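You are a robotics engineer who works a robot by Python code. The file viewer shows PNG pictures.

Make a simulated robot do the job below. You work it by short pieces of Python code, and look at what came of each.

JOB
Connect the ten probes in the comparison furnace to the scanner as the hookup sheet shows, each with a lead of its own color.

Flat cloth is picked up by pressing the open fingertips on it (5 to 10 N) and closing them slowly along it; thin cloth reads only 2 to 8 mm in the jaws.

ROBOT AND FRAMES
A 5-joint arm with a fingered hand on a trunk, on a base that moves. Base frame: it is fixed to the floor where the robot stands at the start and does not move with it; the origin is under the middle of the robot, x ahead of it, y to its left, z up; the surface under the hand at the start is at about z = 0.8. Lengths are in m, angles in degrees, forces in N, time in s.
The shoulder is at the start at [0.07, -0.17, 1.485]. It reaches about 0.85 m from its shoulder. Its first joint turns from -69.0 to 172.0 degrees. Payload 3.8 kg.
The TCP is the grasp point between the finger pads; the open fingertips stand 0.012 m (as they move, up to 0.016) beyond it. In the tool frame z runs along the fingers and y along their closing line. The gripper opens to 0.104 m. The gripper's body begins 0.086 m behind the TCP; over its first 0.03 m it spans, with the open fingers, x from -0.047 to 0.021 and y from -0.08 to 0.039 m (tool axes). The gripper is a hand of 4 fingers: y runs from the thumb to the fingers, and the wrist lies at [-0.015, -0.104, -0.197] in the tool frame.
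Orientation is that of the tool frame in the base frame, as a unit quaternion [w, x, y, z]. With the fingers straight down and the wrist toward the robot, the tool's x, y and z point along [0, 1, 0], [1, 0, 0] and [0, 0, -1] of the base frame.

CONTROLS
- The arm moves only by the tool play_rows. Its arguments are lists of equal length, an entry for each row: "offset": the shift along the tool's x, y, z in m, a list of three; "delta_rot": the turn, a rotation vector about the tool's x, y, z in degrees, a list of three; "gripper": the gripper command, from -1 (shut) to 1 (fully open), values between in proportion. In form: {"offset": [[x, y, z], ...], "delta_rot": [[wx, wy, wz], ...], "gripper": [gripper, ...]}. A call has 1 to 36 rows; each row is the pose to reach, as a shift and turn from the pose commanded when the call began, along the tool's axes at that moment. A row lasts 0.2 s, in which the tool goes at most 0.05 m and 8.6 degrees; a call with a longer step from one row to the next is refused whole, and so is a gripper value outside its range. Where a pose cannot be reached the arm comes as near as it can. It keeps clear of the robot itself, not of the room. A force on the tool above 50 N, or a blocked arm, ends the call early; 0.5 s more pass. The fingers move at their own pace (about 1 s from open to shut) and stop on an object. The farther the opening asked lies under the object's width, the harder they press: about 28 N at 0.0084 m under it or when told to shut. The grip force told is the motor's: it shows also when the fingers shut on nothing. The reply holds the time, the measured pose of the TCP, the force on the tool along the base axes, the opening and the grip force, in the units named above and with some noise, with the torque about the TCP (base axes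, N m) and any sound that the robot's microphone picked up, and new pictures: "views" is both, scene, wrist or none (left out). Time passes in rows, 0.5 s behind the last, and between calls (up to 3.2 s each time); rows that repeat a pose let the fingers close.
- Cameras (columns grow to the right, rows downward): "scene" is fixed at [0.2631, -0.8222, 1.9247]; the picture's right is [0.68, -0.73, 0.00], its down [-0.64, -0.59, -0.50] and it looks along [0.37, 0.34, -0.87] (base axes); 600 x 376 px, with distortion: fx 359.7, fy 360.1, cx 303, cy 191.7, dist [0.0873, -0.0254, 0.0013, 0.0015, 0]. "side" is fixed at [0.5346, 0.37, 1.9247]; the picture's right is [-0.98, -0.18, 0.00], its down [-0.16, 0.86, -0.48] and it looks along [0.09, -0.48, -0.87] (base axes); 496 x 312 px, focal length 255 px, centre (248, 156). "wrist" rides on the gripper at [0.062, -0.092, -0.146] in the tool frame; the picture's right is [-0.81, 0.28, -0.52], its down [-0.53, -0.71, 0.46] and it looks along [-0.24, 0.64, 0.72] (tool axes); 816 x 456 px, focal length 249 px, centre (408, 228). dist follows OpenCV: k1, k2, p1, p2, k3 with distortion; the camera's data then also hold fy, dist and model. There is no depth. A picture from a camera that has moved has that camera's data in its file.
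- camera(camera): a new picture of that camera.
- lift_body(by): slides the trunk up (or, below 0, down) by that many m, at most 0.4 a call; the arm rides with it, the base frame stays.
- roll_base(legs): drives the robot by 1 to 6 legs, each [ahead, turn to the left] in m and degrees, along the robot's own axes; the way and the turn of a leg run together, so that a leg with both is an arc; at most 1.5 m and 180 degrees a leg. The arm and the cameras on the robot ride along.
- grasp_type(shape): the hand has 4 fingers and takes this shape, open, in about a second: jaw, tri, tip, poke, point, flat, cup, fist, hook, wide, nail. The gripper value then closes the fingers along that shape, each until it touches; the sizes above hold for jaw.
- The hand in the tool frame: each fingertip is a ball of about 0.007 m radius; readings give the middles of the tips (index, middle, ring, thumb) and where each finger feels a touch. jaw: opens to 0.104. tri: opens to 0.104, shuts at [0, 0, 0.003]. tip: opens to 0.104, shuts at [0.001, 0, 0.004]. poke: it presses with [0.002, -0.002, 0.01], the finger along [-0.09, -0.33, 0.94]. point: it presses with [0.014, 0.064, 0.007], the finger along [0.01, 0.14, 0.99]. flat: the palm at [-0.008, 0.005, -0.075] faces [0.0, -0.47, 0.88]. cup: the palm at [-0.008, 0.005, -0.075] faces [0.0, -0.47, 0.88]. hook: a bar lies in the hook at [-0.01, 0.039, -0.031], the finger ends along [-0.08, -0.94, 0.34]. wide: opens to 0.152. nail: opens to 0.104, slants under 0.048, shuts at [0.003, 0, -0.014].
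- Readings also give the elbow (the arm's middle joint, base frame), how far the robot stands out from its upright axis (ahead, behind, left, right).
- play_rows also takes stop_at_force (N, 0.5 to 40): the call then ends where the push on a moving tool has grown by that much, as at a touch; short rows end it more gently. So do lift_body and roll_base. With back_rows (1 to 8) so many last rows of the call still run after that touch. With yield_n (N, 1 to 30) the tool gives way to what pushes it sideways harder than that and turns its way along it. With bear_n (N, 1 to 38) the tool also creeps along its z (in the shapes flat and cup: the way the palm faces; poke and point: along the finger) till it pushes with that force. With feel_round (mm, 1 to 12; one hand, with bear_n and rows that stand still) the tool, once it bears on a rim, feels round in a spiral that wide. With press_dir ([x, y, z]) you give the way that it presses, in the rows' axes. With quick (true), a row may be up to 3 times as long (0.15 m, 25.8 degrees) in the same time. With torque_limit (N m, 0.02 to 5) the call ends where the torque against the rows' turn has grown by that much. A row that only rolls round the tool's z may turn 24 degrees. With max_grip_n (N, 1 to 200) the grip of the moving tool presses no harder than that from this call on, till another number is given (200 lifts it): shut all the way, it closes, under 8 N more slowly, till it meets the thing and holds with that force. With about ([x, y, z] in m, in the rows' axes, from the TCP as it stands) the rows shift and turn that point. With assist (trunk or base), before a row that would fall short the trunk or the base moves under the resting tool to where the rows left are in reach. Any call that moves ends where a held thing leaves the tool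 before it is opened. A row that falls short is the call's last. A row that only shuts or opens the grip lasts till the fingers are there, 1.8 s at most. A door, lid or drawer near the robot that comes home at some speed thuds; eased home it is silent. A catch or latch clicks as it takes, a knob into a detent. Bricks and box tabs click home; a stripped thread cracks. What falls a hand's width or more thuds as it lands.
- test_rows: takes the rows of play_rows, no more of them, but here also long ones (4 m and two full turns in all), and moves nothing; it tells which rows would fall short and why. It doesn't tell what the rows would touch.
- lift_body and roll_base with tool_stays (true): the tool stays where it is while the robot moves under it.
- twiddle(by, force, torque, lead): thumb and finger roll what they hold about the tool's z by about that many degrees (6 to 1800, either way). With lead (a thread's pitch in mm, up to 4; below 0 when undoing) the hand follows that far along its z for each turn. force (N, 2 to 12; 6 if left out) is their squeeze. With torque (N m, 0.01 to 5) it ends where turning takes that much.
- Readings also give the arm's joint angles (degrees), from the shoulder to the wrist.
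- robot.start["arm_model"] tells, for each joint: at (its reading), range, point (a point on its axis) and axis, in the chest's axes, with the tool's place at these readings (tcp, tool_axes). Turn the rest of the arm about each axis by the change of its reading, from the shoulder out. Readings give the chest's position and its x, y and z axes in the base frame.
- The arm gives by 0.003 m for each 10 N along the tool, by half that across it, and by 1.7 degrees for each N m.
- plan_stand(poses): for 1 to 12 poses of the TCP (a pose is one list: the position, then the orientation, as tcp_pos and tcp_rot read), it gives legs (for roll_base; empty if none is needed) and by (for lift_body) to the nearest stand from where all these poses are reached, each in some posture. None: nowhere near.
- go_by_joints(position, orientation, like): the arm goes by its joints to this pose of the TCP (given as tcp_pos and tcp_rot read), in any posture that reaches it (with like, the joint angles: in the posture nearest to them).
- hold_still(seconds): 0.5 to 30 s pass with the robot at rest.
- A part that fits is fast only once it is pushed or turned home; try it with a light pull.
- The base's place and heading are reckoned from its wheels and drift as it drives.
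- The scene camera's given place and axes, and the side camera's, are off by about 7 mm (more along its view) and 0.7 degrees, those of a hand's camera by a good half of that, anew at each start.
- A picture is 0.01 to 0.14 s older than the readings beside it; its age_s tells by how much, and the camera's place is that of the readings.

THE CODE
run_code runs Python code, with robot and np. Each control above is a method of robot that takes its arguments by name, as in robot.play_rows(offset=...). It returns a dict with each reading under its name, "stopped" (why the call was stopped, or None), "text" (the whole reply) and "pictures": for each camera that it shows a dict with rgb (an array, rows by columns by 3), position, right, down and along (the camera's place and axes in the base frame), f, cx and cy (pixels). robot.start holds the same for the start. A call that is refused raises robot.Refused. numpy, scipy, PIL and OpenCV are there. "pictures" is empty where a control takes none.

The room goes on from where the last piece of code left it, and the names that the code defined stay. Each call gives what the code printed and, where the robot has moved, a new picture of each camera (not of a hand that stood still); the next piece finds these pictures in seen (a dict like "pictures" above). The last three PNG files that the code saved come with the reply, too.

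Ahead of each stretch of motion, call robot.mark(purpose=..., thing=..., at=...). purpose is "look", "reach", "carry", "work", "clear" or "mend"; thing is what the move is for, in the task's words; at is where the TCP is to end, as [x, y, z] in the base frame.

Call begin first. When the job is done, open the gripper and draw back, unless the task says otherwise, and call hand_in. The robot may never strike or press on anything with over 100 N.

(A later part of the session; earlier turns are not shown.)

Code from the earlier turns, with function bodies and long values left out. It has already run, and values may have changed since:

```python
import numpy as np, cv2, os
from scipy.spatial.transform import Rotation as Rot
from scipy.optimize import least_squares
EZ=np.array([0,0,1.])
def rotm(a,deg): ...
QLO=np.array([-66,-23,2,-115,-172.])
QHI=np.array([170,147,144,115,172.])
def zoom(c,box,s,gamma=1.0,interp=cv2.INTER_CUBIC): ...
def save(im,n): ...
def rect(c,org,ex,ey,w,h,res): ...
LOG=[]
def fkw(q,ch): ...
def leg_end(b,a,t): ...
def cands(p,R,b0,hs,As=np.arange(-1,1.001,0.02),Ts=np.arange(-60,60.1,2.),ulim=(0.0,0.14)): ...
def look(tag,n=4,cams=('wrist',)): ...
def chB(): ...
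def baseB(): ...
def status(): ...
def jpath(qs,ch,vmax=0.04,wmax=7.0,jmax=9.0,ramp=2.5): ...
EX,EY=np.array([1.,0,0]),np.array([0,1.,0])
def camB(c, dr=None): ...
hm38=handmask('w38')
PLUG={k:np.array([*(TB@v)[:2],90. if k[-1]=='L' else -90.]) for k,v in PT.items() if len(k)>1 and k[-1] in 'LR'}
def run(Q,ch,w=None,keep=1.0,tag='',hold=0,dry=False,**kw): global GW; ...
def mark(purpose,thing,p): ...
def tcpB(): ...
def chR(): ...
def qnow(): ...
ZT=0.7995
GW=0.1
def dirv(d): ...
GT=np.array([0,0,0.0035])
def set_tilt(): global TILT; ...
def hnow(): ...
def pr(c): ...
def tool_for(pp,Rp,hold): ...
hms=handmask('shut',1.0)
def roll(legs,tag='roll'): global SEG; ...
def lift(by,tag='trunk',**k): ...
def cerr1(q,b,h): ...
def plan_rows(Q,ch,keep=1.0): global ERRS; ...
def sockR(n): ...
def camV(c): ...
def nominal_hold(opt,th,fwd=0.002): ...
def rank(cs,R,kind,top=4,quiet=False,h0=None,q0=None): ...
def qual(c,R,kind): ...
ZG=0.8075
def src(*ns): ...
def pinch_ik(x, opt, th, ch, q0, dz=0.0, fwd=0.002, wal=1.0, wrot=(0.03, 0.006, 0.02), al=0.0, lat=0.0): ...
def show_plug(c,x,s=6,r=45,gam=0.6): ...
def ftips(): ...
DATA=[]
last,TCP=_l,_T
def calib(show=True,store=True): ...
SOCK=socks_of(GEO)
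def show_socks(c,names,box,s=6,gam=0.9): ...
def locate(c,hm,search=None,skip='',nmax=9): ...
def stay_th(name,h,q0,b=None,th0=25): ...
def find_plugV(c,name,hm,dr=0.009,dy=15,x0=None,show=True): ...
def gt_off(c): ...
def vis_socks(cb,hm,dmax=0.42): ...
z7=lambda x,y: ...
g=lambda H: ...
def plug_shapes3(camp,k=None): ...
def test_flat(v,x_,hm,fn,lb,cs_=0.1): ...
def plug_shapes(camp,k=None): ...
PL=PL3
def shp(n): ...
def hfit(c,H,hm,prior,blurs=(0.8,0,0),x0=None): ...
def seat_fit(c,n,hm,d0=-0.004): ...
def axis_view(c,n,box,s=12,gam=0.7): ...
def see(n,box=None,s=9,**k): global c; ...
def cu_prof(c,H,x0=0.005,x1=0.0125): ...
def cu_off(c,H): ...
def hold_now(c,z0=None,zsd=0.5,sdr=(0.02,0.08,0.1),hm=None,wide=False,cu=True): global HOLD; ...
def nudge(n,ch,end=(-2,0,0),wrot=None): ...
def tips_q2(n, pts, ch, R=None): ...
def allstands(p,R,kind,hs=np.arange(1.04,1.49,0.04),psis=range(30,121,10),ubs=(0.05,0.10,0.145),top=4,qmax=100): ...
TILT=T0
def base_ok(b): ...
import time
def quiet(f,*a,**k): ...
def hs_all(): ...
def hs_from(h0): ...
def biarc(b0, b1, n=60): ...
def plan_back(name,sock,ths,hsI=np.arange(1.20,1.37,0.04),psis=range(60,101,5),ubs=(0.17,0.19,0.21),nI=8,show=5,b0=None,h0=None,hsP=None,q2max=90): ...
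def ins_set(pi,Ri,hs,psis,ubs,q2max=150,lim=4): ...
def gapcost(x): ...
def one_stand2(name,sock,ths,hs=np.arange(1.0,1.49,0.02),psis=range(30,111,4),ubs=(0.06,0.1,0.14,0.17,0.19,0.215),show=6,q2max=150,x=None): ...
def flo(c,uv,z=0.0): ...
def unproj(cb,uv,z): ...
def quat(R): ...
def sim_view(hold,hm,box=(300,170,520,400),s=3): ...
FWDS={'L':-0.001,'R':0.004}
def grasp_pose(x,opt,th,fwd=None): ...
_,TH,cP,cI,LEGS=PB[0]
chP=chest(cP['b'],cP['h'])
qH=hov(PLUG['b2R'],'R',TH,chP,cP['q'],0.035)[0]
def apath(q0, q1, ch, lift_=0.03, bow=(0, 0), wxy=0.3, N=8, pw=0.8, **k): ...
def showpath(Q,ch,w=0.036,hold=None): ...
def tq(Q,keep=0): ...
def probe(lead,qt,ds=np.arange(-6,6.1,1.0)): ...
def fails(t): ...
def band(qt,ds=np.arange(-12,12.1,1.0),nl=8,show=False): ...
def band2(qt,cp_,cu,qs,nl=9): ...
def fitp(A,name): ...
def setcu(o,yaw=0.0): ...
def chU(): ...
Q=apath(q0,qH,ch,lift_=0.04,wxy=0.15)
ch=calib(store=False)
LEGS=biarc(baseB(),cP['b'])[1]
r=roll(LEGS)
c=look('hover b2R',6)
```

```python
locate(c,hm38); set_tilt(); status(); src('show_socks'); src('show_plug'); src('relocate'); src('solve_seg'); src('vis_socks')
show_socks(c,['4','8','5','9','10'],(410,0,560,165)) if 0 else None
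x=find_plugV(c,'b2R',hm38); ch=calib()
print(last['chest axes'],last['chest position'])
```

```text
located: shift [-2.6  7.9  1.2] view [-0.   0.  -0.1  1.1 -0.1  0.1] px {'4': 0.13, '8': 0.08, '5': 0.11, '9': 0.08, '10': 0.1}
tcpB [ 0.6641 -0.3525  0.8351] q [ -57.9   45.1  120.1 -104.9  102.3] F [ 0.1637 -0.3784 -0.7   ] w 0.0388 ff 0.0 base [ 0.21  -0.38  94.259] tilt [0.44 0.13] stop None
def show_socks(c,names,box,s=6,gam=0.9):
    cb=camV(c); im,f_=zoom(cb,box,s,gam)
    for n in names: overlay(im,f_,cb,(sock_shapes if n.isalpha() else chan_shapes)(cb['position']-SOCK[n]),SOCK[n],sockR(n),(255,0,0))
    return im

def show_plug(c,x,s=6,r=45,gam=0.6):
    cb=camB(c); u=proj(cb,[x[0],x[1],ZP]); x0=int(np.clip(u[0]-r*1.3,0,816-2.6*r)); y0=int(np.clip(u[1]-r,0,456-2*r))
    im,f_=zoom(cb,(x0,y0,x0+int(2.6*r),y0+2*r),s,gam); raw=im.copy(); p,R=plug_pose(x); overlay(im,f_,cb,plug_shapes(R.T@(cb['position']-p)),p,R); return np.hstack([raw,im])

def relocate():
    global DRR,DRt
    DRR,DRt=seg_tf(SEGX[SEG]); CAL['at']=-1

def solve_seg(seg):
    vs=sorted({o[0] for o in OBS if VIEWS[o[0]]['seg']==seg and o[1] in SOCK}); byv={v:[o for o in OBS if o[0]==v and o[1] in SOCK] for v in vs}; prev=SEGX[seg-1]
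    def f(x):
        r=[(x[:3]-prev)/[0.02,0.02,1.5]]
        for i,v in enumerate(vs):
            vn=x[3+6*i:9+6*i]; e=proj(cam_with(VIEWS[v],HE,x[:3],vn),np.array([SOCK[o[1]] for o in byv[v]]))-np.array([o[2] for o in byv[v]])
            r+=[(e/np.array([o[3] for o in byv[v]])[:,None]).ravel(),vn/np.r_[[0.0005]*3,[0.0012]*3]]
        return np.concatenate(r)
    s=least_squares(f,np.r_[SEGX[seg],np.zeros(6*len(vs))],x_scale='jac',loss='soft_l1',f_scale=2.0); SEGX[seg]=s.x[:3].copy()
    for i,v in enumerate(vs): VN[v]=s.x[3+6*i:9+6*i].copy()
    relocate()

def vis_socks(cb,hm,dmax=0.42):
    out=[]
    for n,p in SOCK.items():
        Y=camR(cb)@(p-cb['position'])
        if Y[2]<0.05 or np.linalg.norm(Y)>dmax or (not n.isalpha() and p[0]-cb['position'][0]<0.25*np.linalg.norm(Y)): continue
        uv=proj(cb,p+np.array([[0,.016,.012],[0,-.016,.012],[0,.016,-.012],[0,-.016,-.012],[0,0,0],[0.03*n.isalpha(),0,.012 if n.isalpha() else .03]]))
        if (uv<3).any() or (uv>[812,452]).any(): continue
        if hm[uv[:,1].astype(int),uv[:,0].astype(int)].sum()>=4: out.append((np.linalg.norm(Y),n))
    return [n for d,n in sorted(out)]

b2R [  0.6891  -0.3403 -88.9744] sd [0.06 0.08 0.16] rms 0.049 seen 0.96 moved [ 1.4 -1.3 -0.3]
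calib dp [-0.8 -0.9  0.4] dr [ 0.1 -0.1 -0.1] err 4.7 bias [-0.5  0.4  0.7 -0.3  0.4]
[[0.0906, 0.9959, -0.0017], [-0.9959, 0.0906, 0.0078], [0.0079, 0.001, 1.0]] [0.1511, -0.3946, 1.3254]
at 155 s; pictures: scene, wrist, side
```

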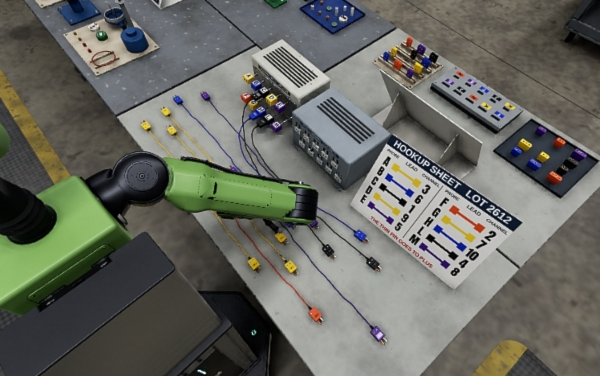

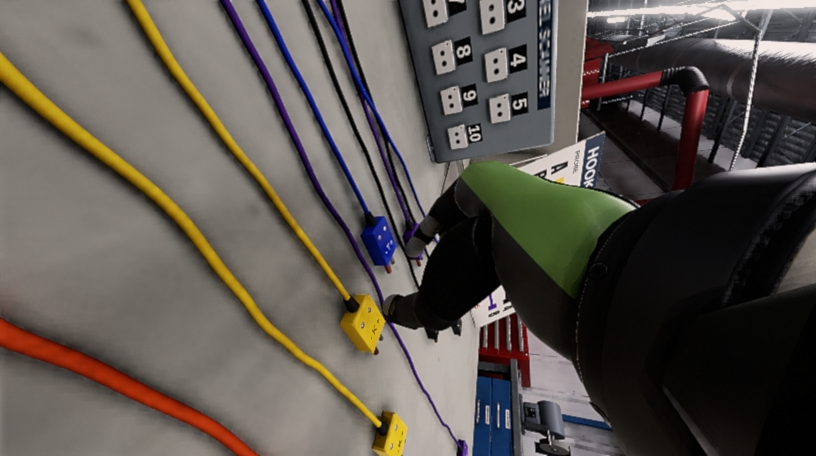

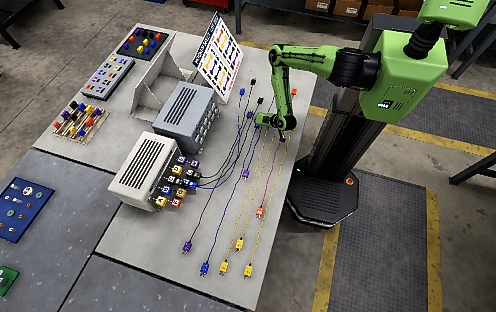

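```python
PLUG['b2R']=x
def chest(base,h,tilt=None):
    Cb=rotm(EZ,base[2])@(TILT if tilt is None else tilt); return np.array([base[0],base[1],0])+(h+DH)*Cb[:,2],Cb
DH=0.0; print('chest model - real',((chest(baseB(),hnow())[0]-chR()[0])*1000).round(1),((chest(baseB(),hnow())[0]-chB()[0])*1000).round(1))
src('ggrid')
th,c_=stay_th('b2R',hnow(),qnow(),th0=38)
def base_ok(b): return 0.04<=b[0]<=0.262 and np.hypot(b[0]-0.5,min(b[1]+0.835,0) if 0 else b[1]+0.835)>0.345 and b[1]>-0.8
UL=(0.04,0.26)
def ins_stand(n,hold,As=np.arange(-.5,.5,.02),Ts=np.arange(-50,50,2.),top=5):
    pi,Ri=tool_for(SOCK[n]-[0.009,0,0],sockR(n),hold)
    return rank(cands(pi,Ri,baseB(),hs_all(),As=As,Ts=Ts,ulim=UL),Ri,'ins',top)
for t_ in(th,34,30): print(t_); ins_stand('6',nominal_hold('R',t_),top=3)
```

```text
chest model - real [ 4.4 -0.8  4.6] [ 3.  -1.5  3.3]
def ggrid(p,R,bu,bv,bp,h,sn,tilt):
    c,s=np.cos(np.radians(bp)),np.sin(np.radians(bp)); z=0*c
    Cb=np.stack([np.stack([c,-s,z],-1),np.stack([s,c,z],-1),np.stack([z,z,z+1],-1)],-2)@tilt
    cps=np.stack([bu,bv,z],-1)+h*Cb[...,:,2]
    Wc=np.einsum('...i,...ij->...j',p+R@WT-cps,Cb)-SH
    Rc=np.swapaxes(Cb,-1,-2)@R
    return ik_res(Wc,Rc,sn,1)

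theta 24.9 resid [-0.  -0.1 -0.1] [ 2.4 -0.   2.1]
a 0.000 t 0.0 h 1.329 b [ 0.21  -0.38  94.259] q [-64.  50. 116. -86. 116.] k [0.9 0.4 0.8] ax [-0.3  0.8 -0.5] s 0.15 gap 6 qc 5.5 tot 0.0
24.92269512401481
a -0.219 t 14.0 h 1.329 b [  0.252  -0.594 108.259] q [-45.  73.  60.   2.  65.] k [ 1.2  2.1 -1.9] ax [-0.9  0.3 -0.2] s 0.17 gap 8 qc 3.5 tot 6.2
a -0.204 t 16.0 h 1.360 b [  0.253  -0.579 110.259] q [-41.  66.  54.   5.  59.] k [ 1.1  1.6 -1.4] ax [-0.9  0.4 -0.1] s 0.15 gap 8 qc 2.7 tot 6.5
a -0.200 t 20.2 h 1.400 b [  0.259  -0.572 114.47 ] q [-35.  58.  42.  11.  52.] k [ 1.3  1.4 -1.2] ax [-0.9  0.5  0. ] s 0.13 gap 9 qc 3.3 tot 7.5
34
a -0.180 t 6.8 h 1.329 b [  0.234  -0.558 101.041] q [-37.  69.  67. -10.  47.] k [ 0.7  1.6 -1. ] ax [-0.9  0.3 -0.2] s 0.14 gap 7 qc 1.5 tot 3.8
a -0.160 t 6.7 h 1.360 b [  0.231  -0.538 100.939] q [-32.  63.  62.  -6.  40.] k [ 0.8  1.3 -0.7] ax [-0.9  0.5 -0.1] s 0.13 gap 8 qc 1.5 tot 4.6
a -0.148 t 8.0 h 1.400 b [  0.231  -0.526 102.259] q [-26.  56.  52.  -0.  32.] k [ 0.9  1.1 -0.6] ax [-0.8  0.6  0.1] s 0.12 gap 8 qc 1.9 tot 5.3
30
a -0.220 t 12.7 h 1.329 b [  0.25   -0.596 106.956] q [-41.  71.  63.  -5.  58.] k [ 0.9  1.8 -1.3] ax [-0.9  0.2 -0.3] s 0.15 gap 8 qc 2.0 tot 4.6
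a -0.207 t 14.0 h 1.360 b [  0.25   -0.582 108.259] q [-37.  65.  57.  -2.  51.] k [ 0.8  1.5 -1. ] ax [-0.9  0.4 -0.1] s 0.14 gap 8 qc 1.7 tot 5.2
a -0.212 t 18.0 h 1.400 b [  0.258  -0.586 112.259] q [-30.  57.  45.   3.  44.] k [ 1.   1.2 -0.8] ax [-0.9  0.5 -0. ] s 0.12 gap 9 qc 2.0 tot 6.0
at 155 s; pictures: none, as the robot has not moved
```

```python
DH=-0.004
for th in(28,32,36,40):
    q,e,rv=pinch_ik(PLUG['b2R'],'R',th,ch,qnow()); print(th,q.round(),e.round(1),rv.round(1))
def gapcost(x):
    if 'gap' not in x: x['gap'],x['nb']=cerr1(x['q'],x['b'],x['h'])
    return (max(x['gap']-0.017,0)/0.005)**2
t0=time.time(); OS=one_stand2('b2R','6',(28,32,36,40),hs=np.arange(1.2,1.46,0.02),psis=range(60,116,4),ubs=(0.17,0.2,0.23,0.255),show=8,q2max=95); print(time.time()-t0)
```

```text
28 [-64.  50. 116. -87. 115.] [-0.  -0.1 -0.1] [2.8 1.8 2.9]
32 [-64.  50. 116. -87. 115.] [ 0.  -0.1 -0.1] [2.3 5.8 2.9]
36 [-64.  50. 116. -87. 116.] [ 0.  -0.1 -0.1] [1.9 9.8 2.9]
40 [ -45.   41.  105. -108.   84.] [-0. -0. -0.] [  1.4 -10.6   1.8]
b2R 6 150 one-stand pairs
total 3.1 tilt 36
a 0.000 t 0.0 h 1.386 b [  0.255  -0.58  104.   ] q [ -23.   34.   89. -104.   87.] k [-0.8  0.3 -0.8] ax [-0.2 -0.9  0.4] s 0.17 gap 2 qc 0.5 tot 0.0
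a 0.000 t 0.0 h 1.360 b [  0.255  -0.58  104.   ] q [-29.  61.  62. -11.  38.] k [ 0.6  1.2 -0.4] ax [-0.9  0.5 -0.1] s 0.12 gap 8 qc 1.0 tot 0.0
total 3.1 tilt 36
a 0.000 t 0.0 h 1.388 b [  0.255  -0.574 104.   ] q [ -24.   34.   90. -103.   88.] k [-0.8  0.3 -0.8] ax [-0.2 -0.9  0.4] s 0.17 gap 2 qc 0.4 tot 0.0
a 0.000 t 0.0 h 1.380 b [  0.255  -0.574 104.   ] q [-25.  57.  58.  -8.  33.] k [ 0.7  1.  -0.3] ax [-0.8  0.6 -0. ] s 0.11 gap 9 qc 1.1 tot 0.0
total 3.1 tilt 36
a 0.000 t 0.0 h 1.383 b [  0.255  -0.588 104.   ] q [ -22.   34.   89. -104.   87.] k [-0.8  0.3 -0.8] ax [-0.2 -0.9  0.4] s 0.17 gap 2 qc 0.5 tot 0.0
a 0.000 t 0.0 h 1.340 b [  0.255  -0.588 104.   ] q [-32.  65.  66. -13.  43.] k [ 0.6  1.3 -0.5] ax [-0.9  0.4 -0.2] s 0.12 gap 8 qc 0.9 tot 0.0
total 3.3 tilt 40
a 0.000 t 0.0 h 1.385 b [  0.23   -0.594 104.   ] q [ -18.   36.   81. -103.   82.] k [-0.7  0.4 -0.9] ax [-0.3 -0.9  0.4] s 0.16 gap 1 qc 0.5 tot 0.0
a 0.000 t 0.0 h 1.340 b [  0.23   -0.594 104.   ] q [-26.  62.  59. -11.  34.] k [ 0.7  1.1 -0.3] ax [-0.8  0.5 -0.1] s 0.11 gap 8 qc 1.1 tot 0.0
total 3.3 tilt 40
a 0.000 t 0.0 h 1.382 b [  0.23  -0.6  104.  ] q [ -17.   36.   81. -103.   81.] k [-0.7  0.5 -0.9] ax [-0.3 -0.9  0.4] s 0.16 gap 1 qc 0.5 tot 0.0
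a 0.000 t 0.0 h 1.320 b [  0.23  -0.6  104.  ] q [-30.  66.  63. -13.  40.] k [ 0.6  1.3 -0.4] ax [-0.9  0.4 -0.2] s 0.11 gap 8 qc 1.1 tot 0.0
total 3.3 tilt 32
a 0.000 t 0.0 h 1.367 b [  0.255  -0.533 100.   ] q [ -31.   36.  101. -104.   92.] k [ 0.9 -0.2  0.8] ax [ 0.1  0.9 -0.4] s 0.18 gap 3 qc 0.5 tot 0.0
a 0.000 t 0.0 h 1.360 b [  0.255  -0.533 100.   ] q [-34.  64.  67.  -9.  42.] k [ 0.7  1.4 -0.8] ax [-0.9  0.4 -0.1] s 0.14 gap 9 qc 1.2 tot 0.0
total 3.4 tilt 36
a 0.000 t 0.0 h 1.390 b [  0.255  -0.567 104.   ] q [ -25.   34.   90. -103.   88.] k [-0.8  0.2 -0.8] ax [-0.2 -0.9  0.4] s 0.17 gap 2 qc 0.4 tot 0.0
a 0.000 t 0.0 h 1.400 b [  0.255  -0.567 104.   ] q [-22.  54.  53.  -5.  28.] k [ 0.7  1.  -0.3] ax [-0.8  0.6  0.1] s 0.11 gap 9 qc 1.3 tot 0.0
total 3.4 tilt 32
a 0.000 t 0.0 h 1.404 b [  0.255  -0.551 104.   ] q [-29.  34.  91. -97.  93.] k [-0.8  0.1 -0.8] ax [-0.1 -0.9  0.4] s 0.17 gap 3 qc 0.4 tot 0.0
a 0.000 t 0.0 h 1.380 b [  0.255  -0.551 104.   ] q [-31.  60.  59.  -5.  40.] k [ 0.7  1.2 -0.7] ax [-0.9  0.5 -0.1] s 0.13 gap 9 qc 1.3 tot 0.0
5.552856683731079
at 155 s; pictures: none, as the robot has not moved
```

```python
QPR=np.array([-24,34,90,-103,88.]); QIR=np.array([-28,60,60,-9,37.])
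def one_stand(name,sock,hs,ths=(30,42),starts=((-0.2,10),),show=4,b0=None,qP=None,qI=None,th0=36,free=False,umax=0.258,x=None,h0=None):
    opt=name[-1]; b0=baseB() if b0 is None else b0; out=[]; h0=hnow() if h0 is None else h0; qP=QPR if qP is None else qP; qI=QIR if qI is None else qI; xp=PLUG[name] if x is None else x
    bof=(lambda x:np.array([x[13]/100,x[0]/100,x[1]])) if free else (lambda x:np.array(leg_end(b0,x[0]/100,x[1])))
    for h in hs:
      for a0,t0 in starts:
        def f(x):
            b=bof(x); ch=chest(b,h); r=[]
            for (p,R),q in((grasp_pose(xp,opt,x[2]),x[3:8]),(tool_for(SOCK[sock]-[0.006,0,0],sockR(sock),nominal_hold(opt,x[2])),x[8:13])):
                E,W,pp,RR=fkw(q,ch); r+=[(pp-p)*1000,Rot.from_matrix(RR@R.T).as_rotvec(degrees=True)]
            return np.concatenate(r+[[(x[0]-a0*100)*0.005,(x[1]-t0)*0.01,max(b[0]-umax,0)*300,max(0.042-b[0],0)*300,(x[2]-th0)*0.05,(x[13]-umax*100)*0.03]])
        s=least_squares(f,np.r_[a0*100,t0,th0,np.clip(qP,QLO+7,QHI-7),np.clip(qI,QLO+7,QHI-7),umax*100-1],bounds=(np.r_[-120,-170,ths[0],QLO+6,QLO+6,0],np.r_[120,170,ths[1],QHI-6,QHI-6,40]),x_scale=5,max_nfev=40); x=s.x; res=np.linalg.norm(s.fun[:12])
        if res>2.5: continue
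        b=bof(x); cs_=[]; legs=biarc(b0,b,20) if free else (abs(x[0])*0.02+abs(x[1])/25,[(x[0]/100,x[1])])
        for q,kind,R in((x[3:8],'pick',grasp_pose(xp,opt,x[2])[1]),(x[8:13],'ins',tool_for(SOCK[sock],sockR(sock),nominal_hold(opt,x[2]))[1])):
            c_=dict(a=0,t=0,h=h,b=b,q=q); qual(c_,R,kind); c_['tot']=c_['qc']+gapcost(c_); cs_.append(c_)
        out.append((cs_[0]['tot']+cs_[1]['tot']+legs[0]+res+(0.8+3*abs(h-h0))*(abs(h-h0)>0.002)+((x[2]-th0)/6)**2+(0 if base_ok(b) else 5),round(x[2],1),*cs_,legs[1],res))
    out.sort(key=lambda r:r[0])
    for t_,th,c_,d,legs,res in out[:show]: print(f'one stand: total {t_:.1f} tilt {th} res {res:.1f} legs',np.round(legs,3).tolist()); pr(c_); pr(d)
    return out
t0=time.time(); OS=one_stand('b2R','6',[hnow(),1.345,1.36,1.375,1.39,1.405],show=6); print(time.time()-t0)
```

```text
one stand: total 3.4 tilt 36.5 res 0.0 legs [[-0.13, 1.911]]
a 0.000 t 0.0 h 1.360 b [ 0.221 -0.51  96.169] q [ -29.   38.   99. -104.   85.] k [ 0.9 -0.3  0.9] ax [ 0.2  0.9 -0.4] s 0.18 gap 2 qc 0.6 tot 0.6
a 0.000 t 0.0 h 1.360 b [ 0.221 -0.51  96.169] q [-29.  62.  65.  -8.  33.] k [ 0.8  1.2 -0.6] ax [-0.8  0.5 -0. ] s 0.14 gap 9 qc 1.5 tot 1.5
one stand: total 3.4 tilt 36.4 res 0.0 legs [[-0.142, 4.109]]
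a 0.000 t 0.0 h 1.375 b [ 0.225 -0.521 98.368] q [ -29.   37.   95. -102.   86.] k [ 0.8 -0.3  0.9] ax [ 0.2  0.9 -0.4] s 0.17 gap 2 qc 0.5 tot 0.5
a 0.000 t 0.0 h 1.375 b [ 0.225 -0.521 98.368] q [-27.  59.  60.  -6.  31.] k [ 0.8  1.1 -0.5] ax [-0.8  0.6 -0. ] s 0.13 gap 9 qc 1.5 tot 1.5
one stand: total 3.6 tilt 36.3 res 0.0 legs [[-0.154, 6.296]]
a 0.000 t 0.0 h 1.390 b [  0.23   -0.533 100.554] q [ -28.   36.   91. -100.   87.] k [-0.8  0.2 -0.9] ax [-0.2 -0.9  0.4] s 0.17 gap 2 qc 0.5 tot 0.5
a 0.000 t 0.0 h 1.390 b [  0.23   -0.533 100.554] q [-25.  57.  55.  -4.  29.] k [ 0.8  1.1 -0.5] ax [-0.8  0.6  0. ] s 0.12 gap 9 qc 1.6 tot 1.6
one stand: total 3.8 tilt 36.6 res 0.0 legs [[-0.119, -0.279]]
a 0.000 t 0.0 h 1.345 b [ 0.218 -0.498 93.98 ] q [ -30.   39.  103. -106.   84.] k [ 0.9 -0.4  0.9] ax [ 0.2  0.9 -0.4] s 0.18 gap 3 qc 1.1 tot 1.1
a 0.000 t 0.0 h 1.345 b [ 0.218 -0.498 93.98 ] q [-31.  64.  69. -10.  34.] k [ 0.8  1.4 -0.7] ax [-0.9  0.5 -0.1] s 0.14 gap 8 qc 1.6 tot 1.6
one stand: total 3.9 tilt 36.1 res 0.0 legs [[-0.166, 8.444]]
a 0.000 t 0.0 h 1.405 b [  0.234  -0.544 102.702] q [-26.  35.  87. -98.  88.] k [-0.8  0.2 -0.9] ax [-0.1 -0.9  0.4] s 0.16 gap 2 qc 0.5 tot 0.5
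a 0.000 t 0.0 h 1.405 b [  0.234  -0.544 102.702] q [-22.  54.  50.  -2.  28.] k [ 0.9  1.  -0.5] ax [-0.8  0.6  0.1] s 0.11 gap 9 qc 1.8 tot 1.8
one stand: total 4.2 tilt 36.8 res 0.0 legs [[-0.107, -2.619]]
a 0.000 t 0.0 h 1.329 b [ 0.215 -0.487 91.64 ] q [ -31.   41.  107. -109.   83.] k [ 0.9 -0.4  0.9] ax [ 0.3  0.9 -0.3] s 0.19 gap 3 qc 2.2 tot 2.2
a 0.000 t 0.0 h 1.329 b [ 0.215 -0.487 91.64 ] q [-33.  67.  73. -11.  36.] k [ 0.8  1.6 -0.9] ax [-0.9  0.4 -0.2] s 0.14 gap 8 qc 1.7 tot 1.7
1.8652746677398682
at 155 s; pictures: none, as the robot has not moved
```

```python
_,TH,cP,cI,LEGS,_=OS[0]
def hover_q(name,th,ch,q,dz=0.03,al=0.0):
    for s in(0.5,1): q,e,rv=pinch_ik(PLUG[name],name[-1],th,ch,q,dz*s,al=al*s,wrot=(0.02,0.02,0.02))
    return q
mark('reach','blue lead, free plug for channel 6',[*PLUG['b2R'][:2],ZG+0.03])
lift(cP['h']-hnow()); roll(LEGS)
c=look('stand b2R',6); locate(c,hm38); set_tilt(); status()
th,c_=stay_th('b2R',hnow(),cP['q'],th0=TH)
ch=calib(); qH=hover_q('b2R',TH,ch,cP['q']); Q=apath(qnow(),qH,ch,lift_=0.005,wxy=0.3); showpath(Q,ch)
```

```text
tcpB [ 0.6646 -0.3542  0.8651] q [ -57.9   45.1  120.1 -104.8  102.3] F [ 0.0314 -0.8056  0.7   ] w 0.0388 ff 0.0 base [ 0.21  -0.38  94.259] tilt [0.45 0.04] stop None
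tcpB [ 0.674  -0.4696  0.8652] q [ -57.9   45.1  119.9 -104.6  102.2] F [-0.1127  1.299  -0.1   ] w 0.0388 ff 0.0 base [ 0.216 -0.508 96.059] tilt [0.34 0.08] stop None
too few sockets ['10']
tcpB [ 0.674  -0.4696  0.8652] q [ -57.9   45.1  119.9 -104.6  102.2] F [-0.1127  1.299  -0.1   ] w 0.0388 ff 0.0 base [ 0.216 -0.508 96.059] tilt [0.34 0.08] stop None
theta 38.0 resid [0. 0. 0.] [-0.   0.1 -0. ]
a 0.000 t 0.0 h 1.360 b [ 0.216 -0.508 96.059] q [ -28.   38.   97. -105.   84.] k [ 0.8 -0.3  0.9] ax [ 0.2  0.9 -0.4] s 0.18 gap 2 qc 0.6 tot 0.0
calib dp [ 1.3 -1.   3.2] dr [ 0.1 -0.1 -0. ] err 4.2 bias [ 0.2  0.1  0.7 -0.9 -0.2]
[[0.68, -0.44, 0.86], [0.69, -0.37, 0.85], [0.69, -0.34, 0.84]]
[[-51.0, 44.0, 117.0, -107.0, 98.0], [-31.0, 41.0, 104.0, -109.0, 86.0]]
6 rows gear 0.173 sheet bench 0.029 arm 0.20 max gap 0.002
at 158 s; pictures: scene, wrist, side
```

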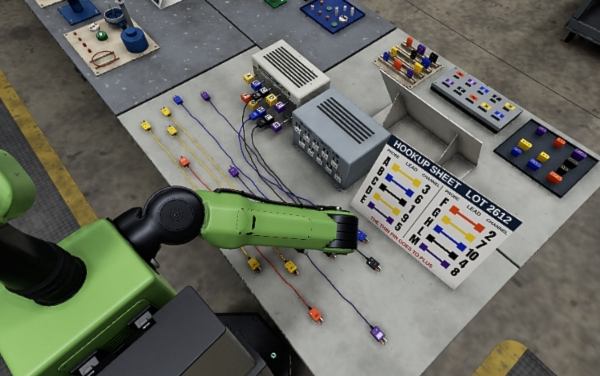

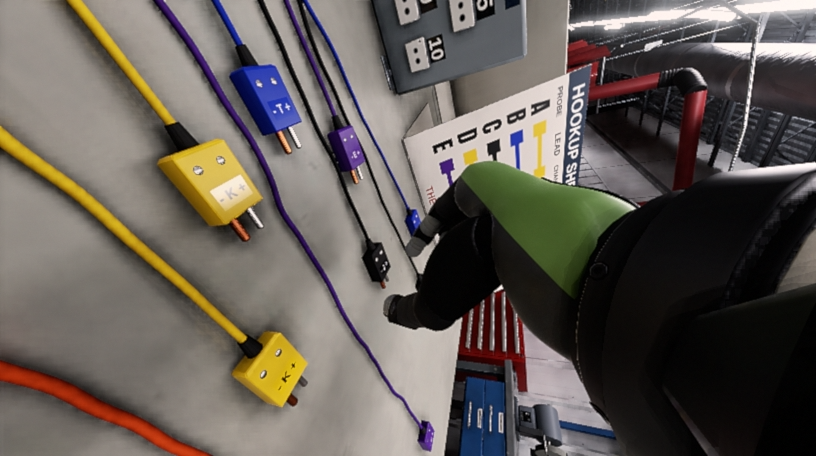

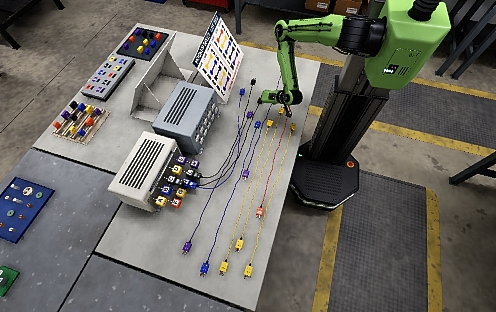

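```python
x=find_plugV(c,'b2R',hm38); TH=38.0
PLUG['b2R']=x; qH=hover_q('b2R',TH,ch,cP['q'],dz=0.026,al=0.004); Q=apath(qnow(),qH,ch,lift_=0.008,wxy=0.3,vmax=0.03)
r=run(Q,ch,keep=0.5,tag='hover')
c=look('hover b2R',8); locate(c,hm38); x=find_plugV(c,'b2R',hm38); PLUG['b2R']=x; ch=calib(); print('gt off',(gt_off(c)*1000).round(1)); print(ftips()); save(show_plug(c,x),'a.png')
```

```text
b2R [  0.6892  -0.3391 -88.9383] sd [0.02 0.03 0.06] rms 0.057 seen 0.96 moved [0.1 1.3 0. ]
[hover] 7 rows; miss mm [-1.2  0.5 -0.7] deg [ 0.2   0.07 -0.15]
tcpB [ 0.6878 -0.3444  0.8354] q [ -30.4   40.3  103.2 -109.6   84.7] F [ 0.4922 -0.527   0.7   ] w 0.0388 ff 0.0 base [ 0.216 -0.508 96.059] tilt [0.35 0.03] stop None
located: shift [-0.6 -2.   0.3] view [-0.  -0.  -0.3  0.6  0.3  0. ] px {'4': 0.1, '8': 0.03, '5': 0.12, '9': 0.09, '10': 0.05}
b2R [  0.6897  -0.3418 -88.6825] sd [0.05 0.08 0.16] rms 0.043 seen 0.95 moved [ 0.5 -2.7  0.3]
calib dp [ 1.7 -1.1  2.2] dr [-0.2 -0.1  0.2] err 3.4 bias [-0.4 -0.1  1.4 -0.9  0.4]
gt off [-0.   0.  -0.4]
[[ 0.7144 -0.3462  0.8338]
 [ 0.6641 -0.3534  0.8328]]
at 160 s; pictures: scene, wrist, side, a.png
```

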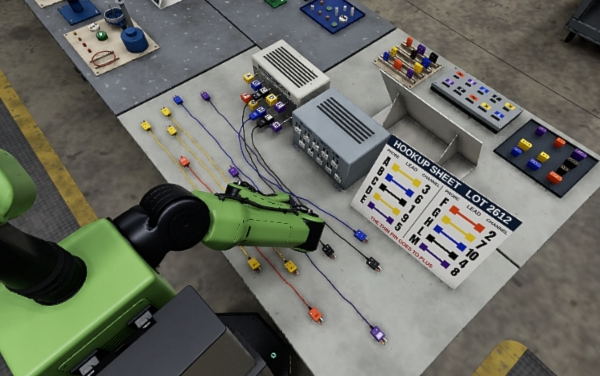

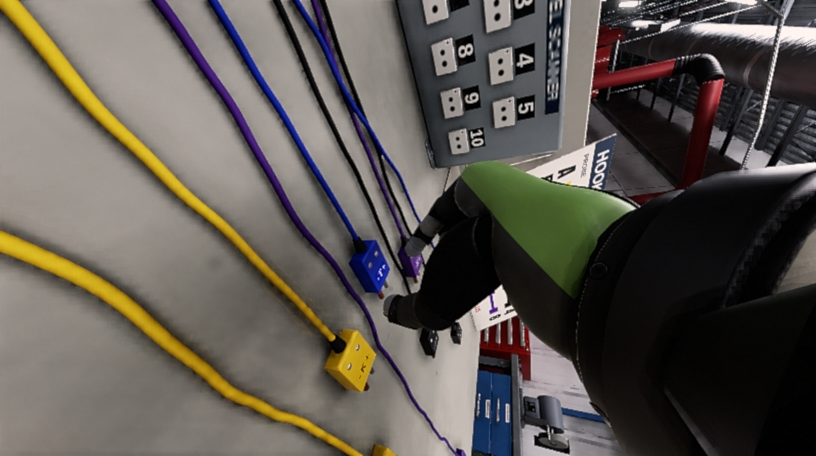

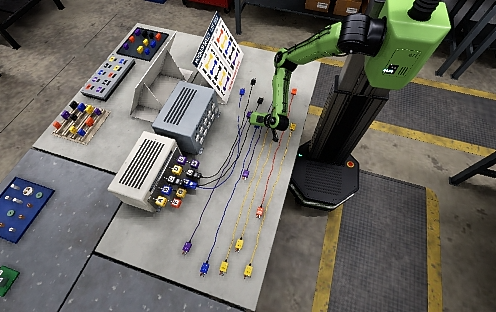

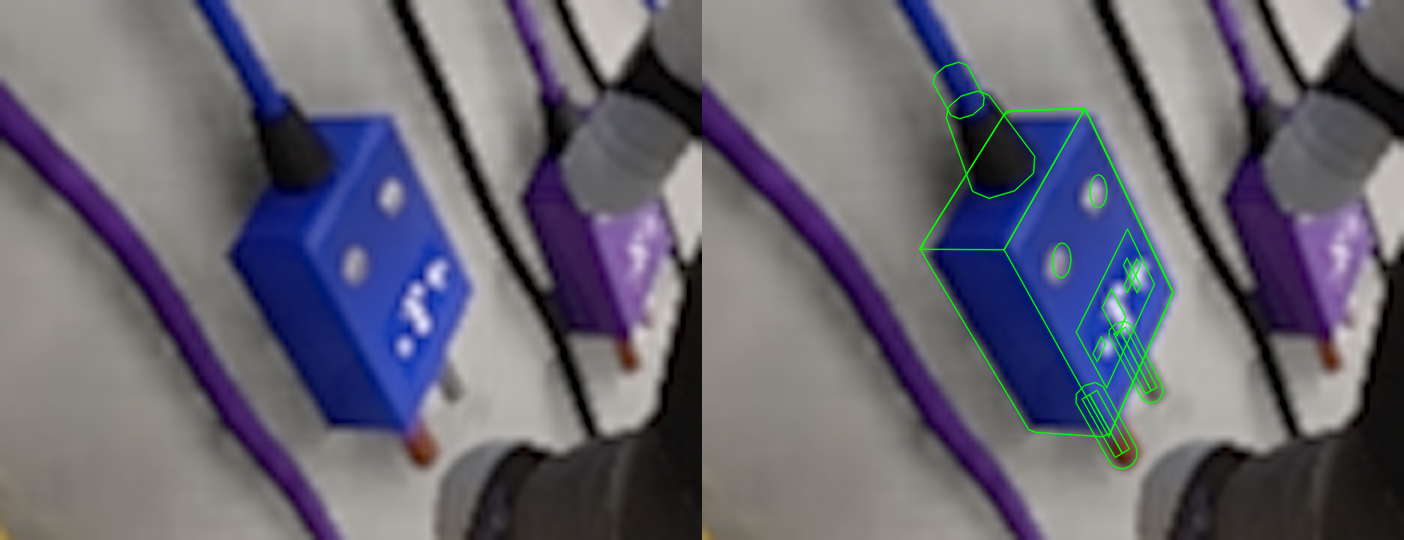

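```python
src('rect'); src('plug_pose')
def near_view(c,x,r=0.05,res=0.00015,z=None,marks=()):
    cb=camV(c); im=rect(cb,np.array([x[0],x[1],ZT+0.002 if z is None else z]),-EY,-EX,2*r,2*r,res); im=np.ascontiguousarray(im)
    px=lambda u,v:(int((x[1]+r-v)/res),int((x[0]+r-u)/res))
    for d in np.arange(-0.04,0.041,0.01): cv2.line(im,px(x[0]+d,x[1]+r),px(x[0]+d,x[1]+r-0.003),(255,0,0),1); cv2.putText(im,f'{d*1000:.0f}',px(x[0]+d,x[1]+r-0.003),0,0.4,(255,0,0))
    for m in marks: cv2.circle(im,px(*m[:2]),int(0.006/res),(255,255,0),1)
    return im
p_,R_=grasp_pose(PLUG['b2R'],'R',TH); ft=np.array(last['fingertips'])[[0,3]]
save(near_view(c,PLUG['b2R'],marks=p_+ft@R_.T),'a.png'); print(p_+ft@R_.T,ft)
```

```text
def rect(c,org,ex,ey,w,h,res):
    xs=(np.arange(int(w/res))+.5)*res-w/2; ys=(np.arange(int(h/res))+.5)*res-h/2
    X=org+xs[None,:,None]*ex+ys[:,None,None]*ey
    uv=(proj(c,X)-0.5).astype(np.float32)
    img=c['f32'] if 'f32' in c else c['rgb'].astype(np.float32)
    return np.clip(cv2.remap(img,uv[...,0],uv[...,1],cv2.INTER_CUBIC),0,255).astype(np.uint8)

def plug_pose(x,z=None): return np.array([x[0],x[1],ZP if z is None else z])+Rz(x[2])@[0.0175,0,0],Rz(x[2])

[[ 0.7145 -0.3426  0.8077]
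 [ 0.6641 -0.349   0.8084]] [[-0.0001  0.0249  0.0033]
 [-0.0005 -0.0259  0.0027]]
at 160 s; pictures: a.png
```

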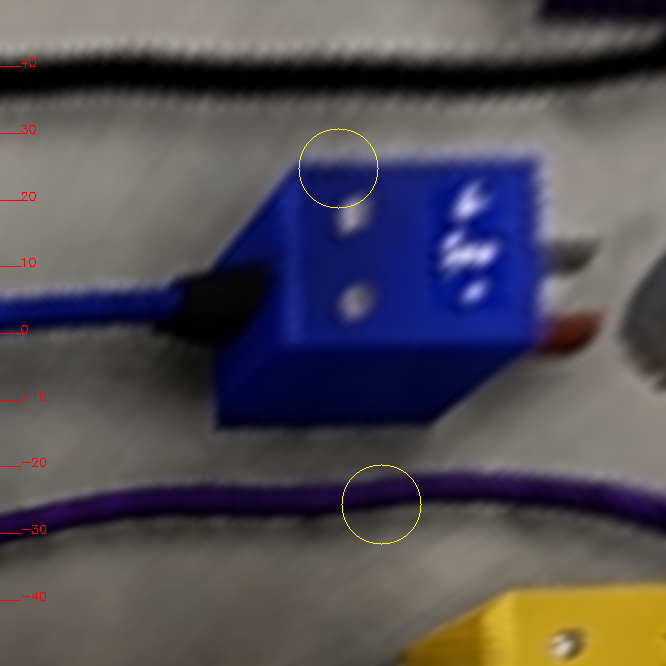

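```python
def grab(name,th,ch,c,dz=0.0,w=None,lat=0.0):
    o=gt_off(c); x=PLUG[name]-[o[0],o[1],0]; opt=name[-1]; q=qnow(); p,R=tcpB(); e1=dirv(x[2]); G=p+R@GT; al0=(G[:2]-x[:2])@e1[:2]-FWDS[opt]; dz0=G[2]-ZG; qs=[q]; w=GW if w is None else w
    for s,z in((0.45,0.5*(dz0+0.015)),(0.1,0.015),(0,0.005),(0,dz-o[2])):
        if z>dz0-0.006 and s: continue
        q,e,rv=pinch_ik(x,opt,th,ch,q,z,al=al0*s,lat=lat,wrot=(0.03,0.006,0.02) if z<0.02 else (0.02,0.01,0.02)); qs.append(q)
    print('end',q.round(),e.round(1),rv.round(1)); Q=list(jpath(qs,ch,vmax=0.011,wmax=5,jmax=6,ramp=2.0)); n=len(Q)
    return run(Q+[Q[-1]],ch,tag='pinch '+name,w=[w]*n+[0.0])
mark('reach','blue lead, free plug for channel 6',grasp_pose(PLUG['b2R'],'R',TH)[0])
r=grab('b2R',TH,ch,c,dz=0.0,w=0.029); print(last['text'].split('fingertips')[1][:200])
c=look('held b2R',8); save(zoom(c,(330,190,470,340),6,0.7)[0],'a.png')
```

```text
end [ -28.   38.   98. -105.   84.] [0. 0. 0.] [-0.   0.3 -0. ]
[pinch b2R] 6 rows; miss mm [-0.5  1.3  0.1] deg [-0.22  0.1   0.25]
tcpB [ 0.6891 -0.3424  0.8108] q [ -28.1   38.2   97.9 -105.2   83.3] F [-0.0986 -0.0169  1.1   ] w 0.0169 ff 28.2 base [ 0.219 -0.514 96.407] tilt [0.35 0.03] stop None
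['touch: [[0.0003, 0.0118, 0.0043], -, -, [-0.0012, -0.0139, 0.0027]]']
: [[-0.0003, 0.015, 0.0041], [-0.0071, -0.0038, -0.0552], [-0.0242, -0.0061, -0.0633], [-0.0019, -0.0179, 0.0029]]
touch: [[0.0003, 0.0118, 0.0043], -, -, [-0.0012, -0.0139, 0.0027]]
joint angles: [-2
at 163 s; pictures: scene, wrist, side, a.png
```

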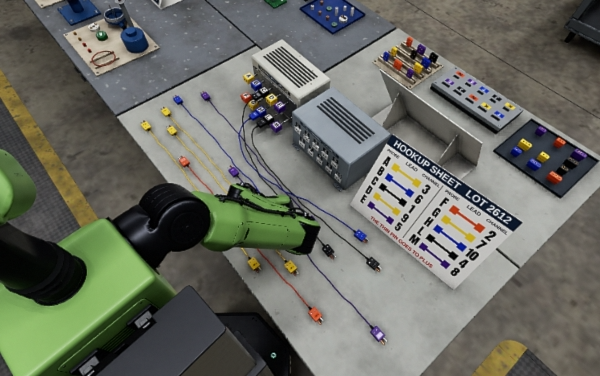

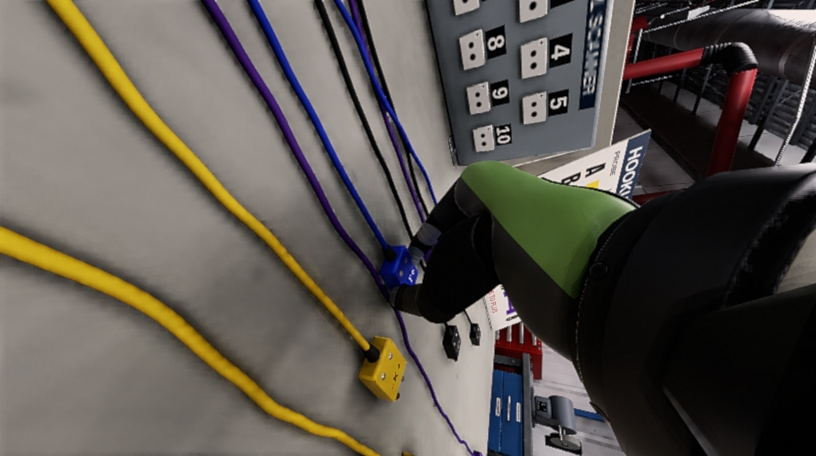

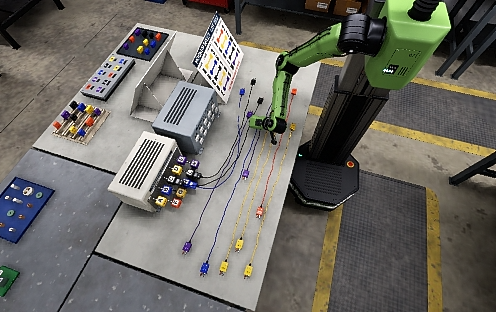

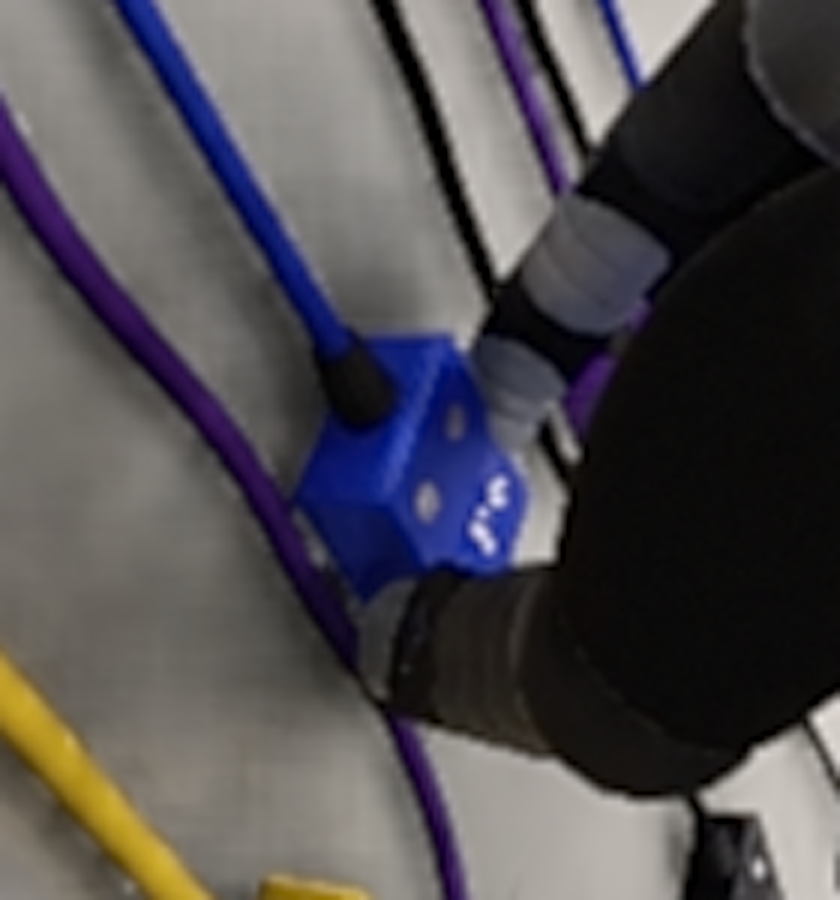

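```python
import inspect
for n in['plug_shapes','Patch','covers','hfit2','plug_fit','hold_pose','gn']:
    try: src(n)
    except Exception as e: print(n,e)
print(PL)
im,f_=zoom(c,(360,220,440,320),10,0.7); m=cv2.resize(hms[220:320,360:440].astype(np.uint8),None,fx=10,fy=10,interpolation=cv2.INTER_NEAREST); im2=im.copy(); im2[m==0]=im2[m==0]//2+[60,0,0]
save(np.hstack([im,im2]),'a.png')
```

```text
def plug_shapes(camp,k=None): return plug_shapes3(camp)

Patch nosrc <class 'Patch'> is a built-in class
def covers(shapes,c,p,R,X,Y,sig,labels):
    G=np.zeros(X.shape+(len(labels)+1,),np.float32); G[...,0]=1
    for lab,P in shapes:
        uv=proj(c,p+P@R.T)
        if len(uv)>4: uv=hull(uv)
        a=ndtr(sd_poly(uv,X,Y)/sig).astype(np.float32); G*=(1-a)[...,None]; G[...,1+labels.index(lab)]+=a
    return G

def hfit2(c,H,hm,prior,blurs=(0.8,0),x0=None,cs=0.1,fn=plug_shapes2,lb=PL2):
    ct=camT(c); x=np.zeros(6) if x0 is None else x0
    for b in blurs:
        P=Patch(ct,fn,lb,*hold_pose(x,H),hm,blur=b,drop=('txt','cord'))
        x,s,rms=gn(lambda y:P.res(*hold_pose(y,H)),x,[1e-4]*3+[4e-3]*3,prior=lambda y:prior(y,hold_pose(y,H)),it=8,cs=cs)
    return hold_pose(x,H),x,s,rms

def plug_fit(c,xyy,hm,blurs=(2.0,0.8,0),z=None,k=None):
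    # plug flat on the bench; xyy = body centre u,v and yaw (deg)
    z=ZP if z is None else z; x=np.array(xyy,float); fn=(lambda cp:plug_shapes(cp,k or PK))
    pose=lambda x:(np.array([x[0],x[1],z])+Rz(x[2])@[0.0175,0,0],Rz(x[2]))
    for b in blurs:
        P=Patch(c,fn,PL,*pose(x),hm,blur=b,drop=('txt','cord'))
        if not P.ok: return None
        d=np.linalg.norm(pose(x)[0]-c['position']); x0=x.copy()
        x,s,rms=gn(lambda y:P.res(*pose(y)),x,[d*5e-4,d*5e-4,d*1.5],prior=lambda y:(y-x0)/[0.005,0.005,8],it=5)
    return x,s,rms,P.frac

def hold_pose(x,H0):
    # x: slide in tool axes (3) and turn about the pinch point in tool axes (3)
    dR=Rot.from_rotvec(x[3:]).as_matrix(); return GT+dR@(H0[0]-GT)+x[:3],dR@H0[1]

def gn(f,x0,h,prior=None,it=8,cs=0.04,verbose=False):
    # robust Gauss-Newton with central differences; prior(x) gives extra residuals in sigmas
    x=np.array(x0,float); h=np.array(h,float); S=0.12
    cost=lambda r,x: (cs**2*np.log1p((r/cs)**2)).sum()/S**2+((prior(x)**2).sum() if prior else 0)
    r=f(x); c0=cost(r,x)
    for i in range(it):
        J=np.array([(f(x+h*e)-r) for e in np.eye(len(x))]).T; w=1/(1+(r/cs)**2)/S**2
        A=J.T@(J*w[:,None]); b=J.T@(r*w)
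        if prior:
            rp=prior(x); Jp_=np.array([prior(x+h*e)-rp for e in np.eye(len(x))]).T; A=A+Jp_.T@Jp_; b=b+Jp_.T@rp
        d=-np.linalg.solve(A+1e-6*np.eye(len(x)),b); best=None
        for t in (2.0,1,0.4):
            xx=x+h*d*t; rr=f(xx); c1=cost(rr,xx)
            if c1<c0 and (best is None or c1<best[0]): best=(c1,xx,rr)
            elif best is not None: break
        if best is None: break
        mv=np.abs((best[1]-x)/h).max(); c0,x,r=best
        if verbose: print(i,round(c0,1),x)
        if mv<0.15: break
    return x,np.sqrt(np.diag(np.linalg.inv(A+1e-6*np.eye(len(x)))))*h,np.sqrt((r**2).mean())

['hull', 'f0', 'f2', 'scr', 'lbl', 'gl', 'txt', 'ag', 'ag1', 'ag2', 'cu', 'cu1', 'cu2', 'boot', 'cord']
at 163 s; pictures: a.png
```

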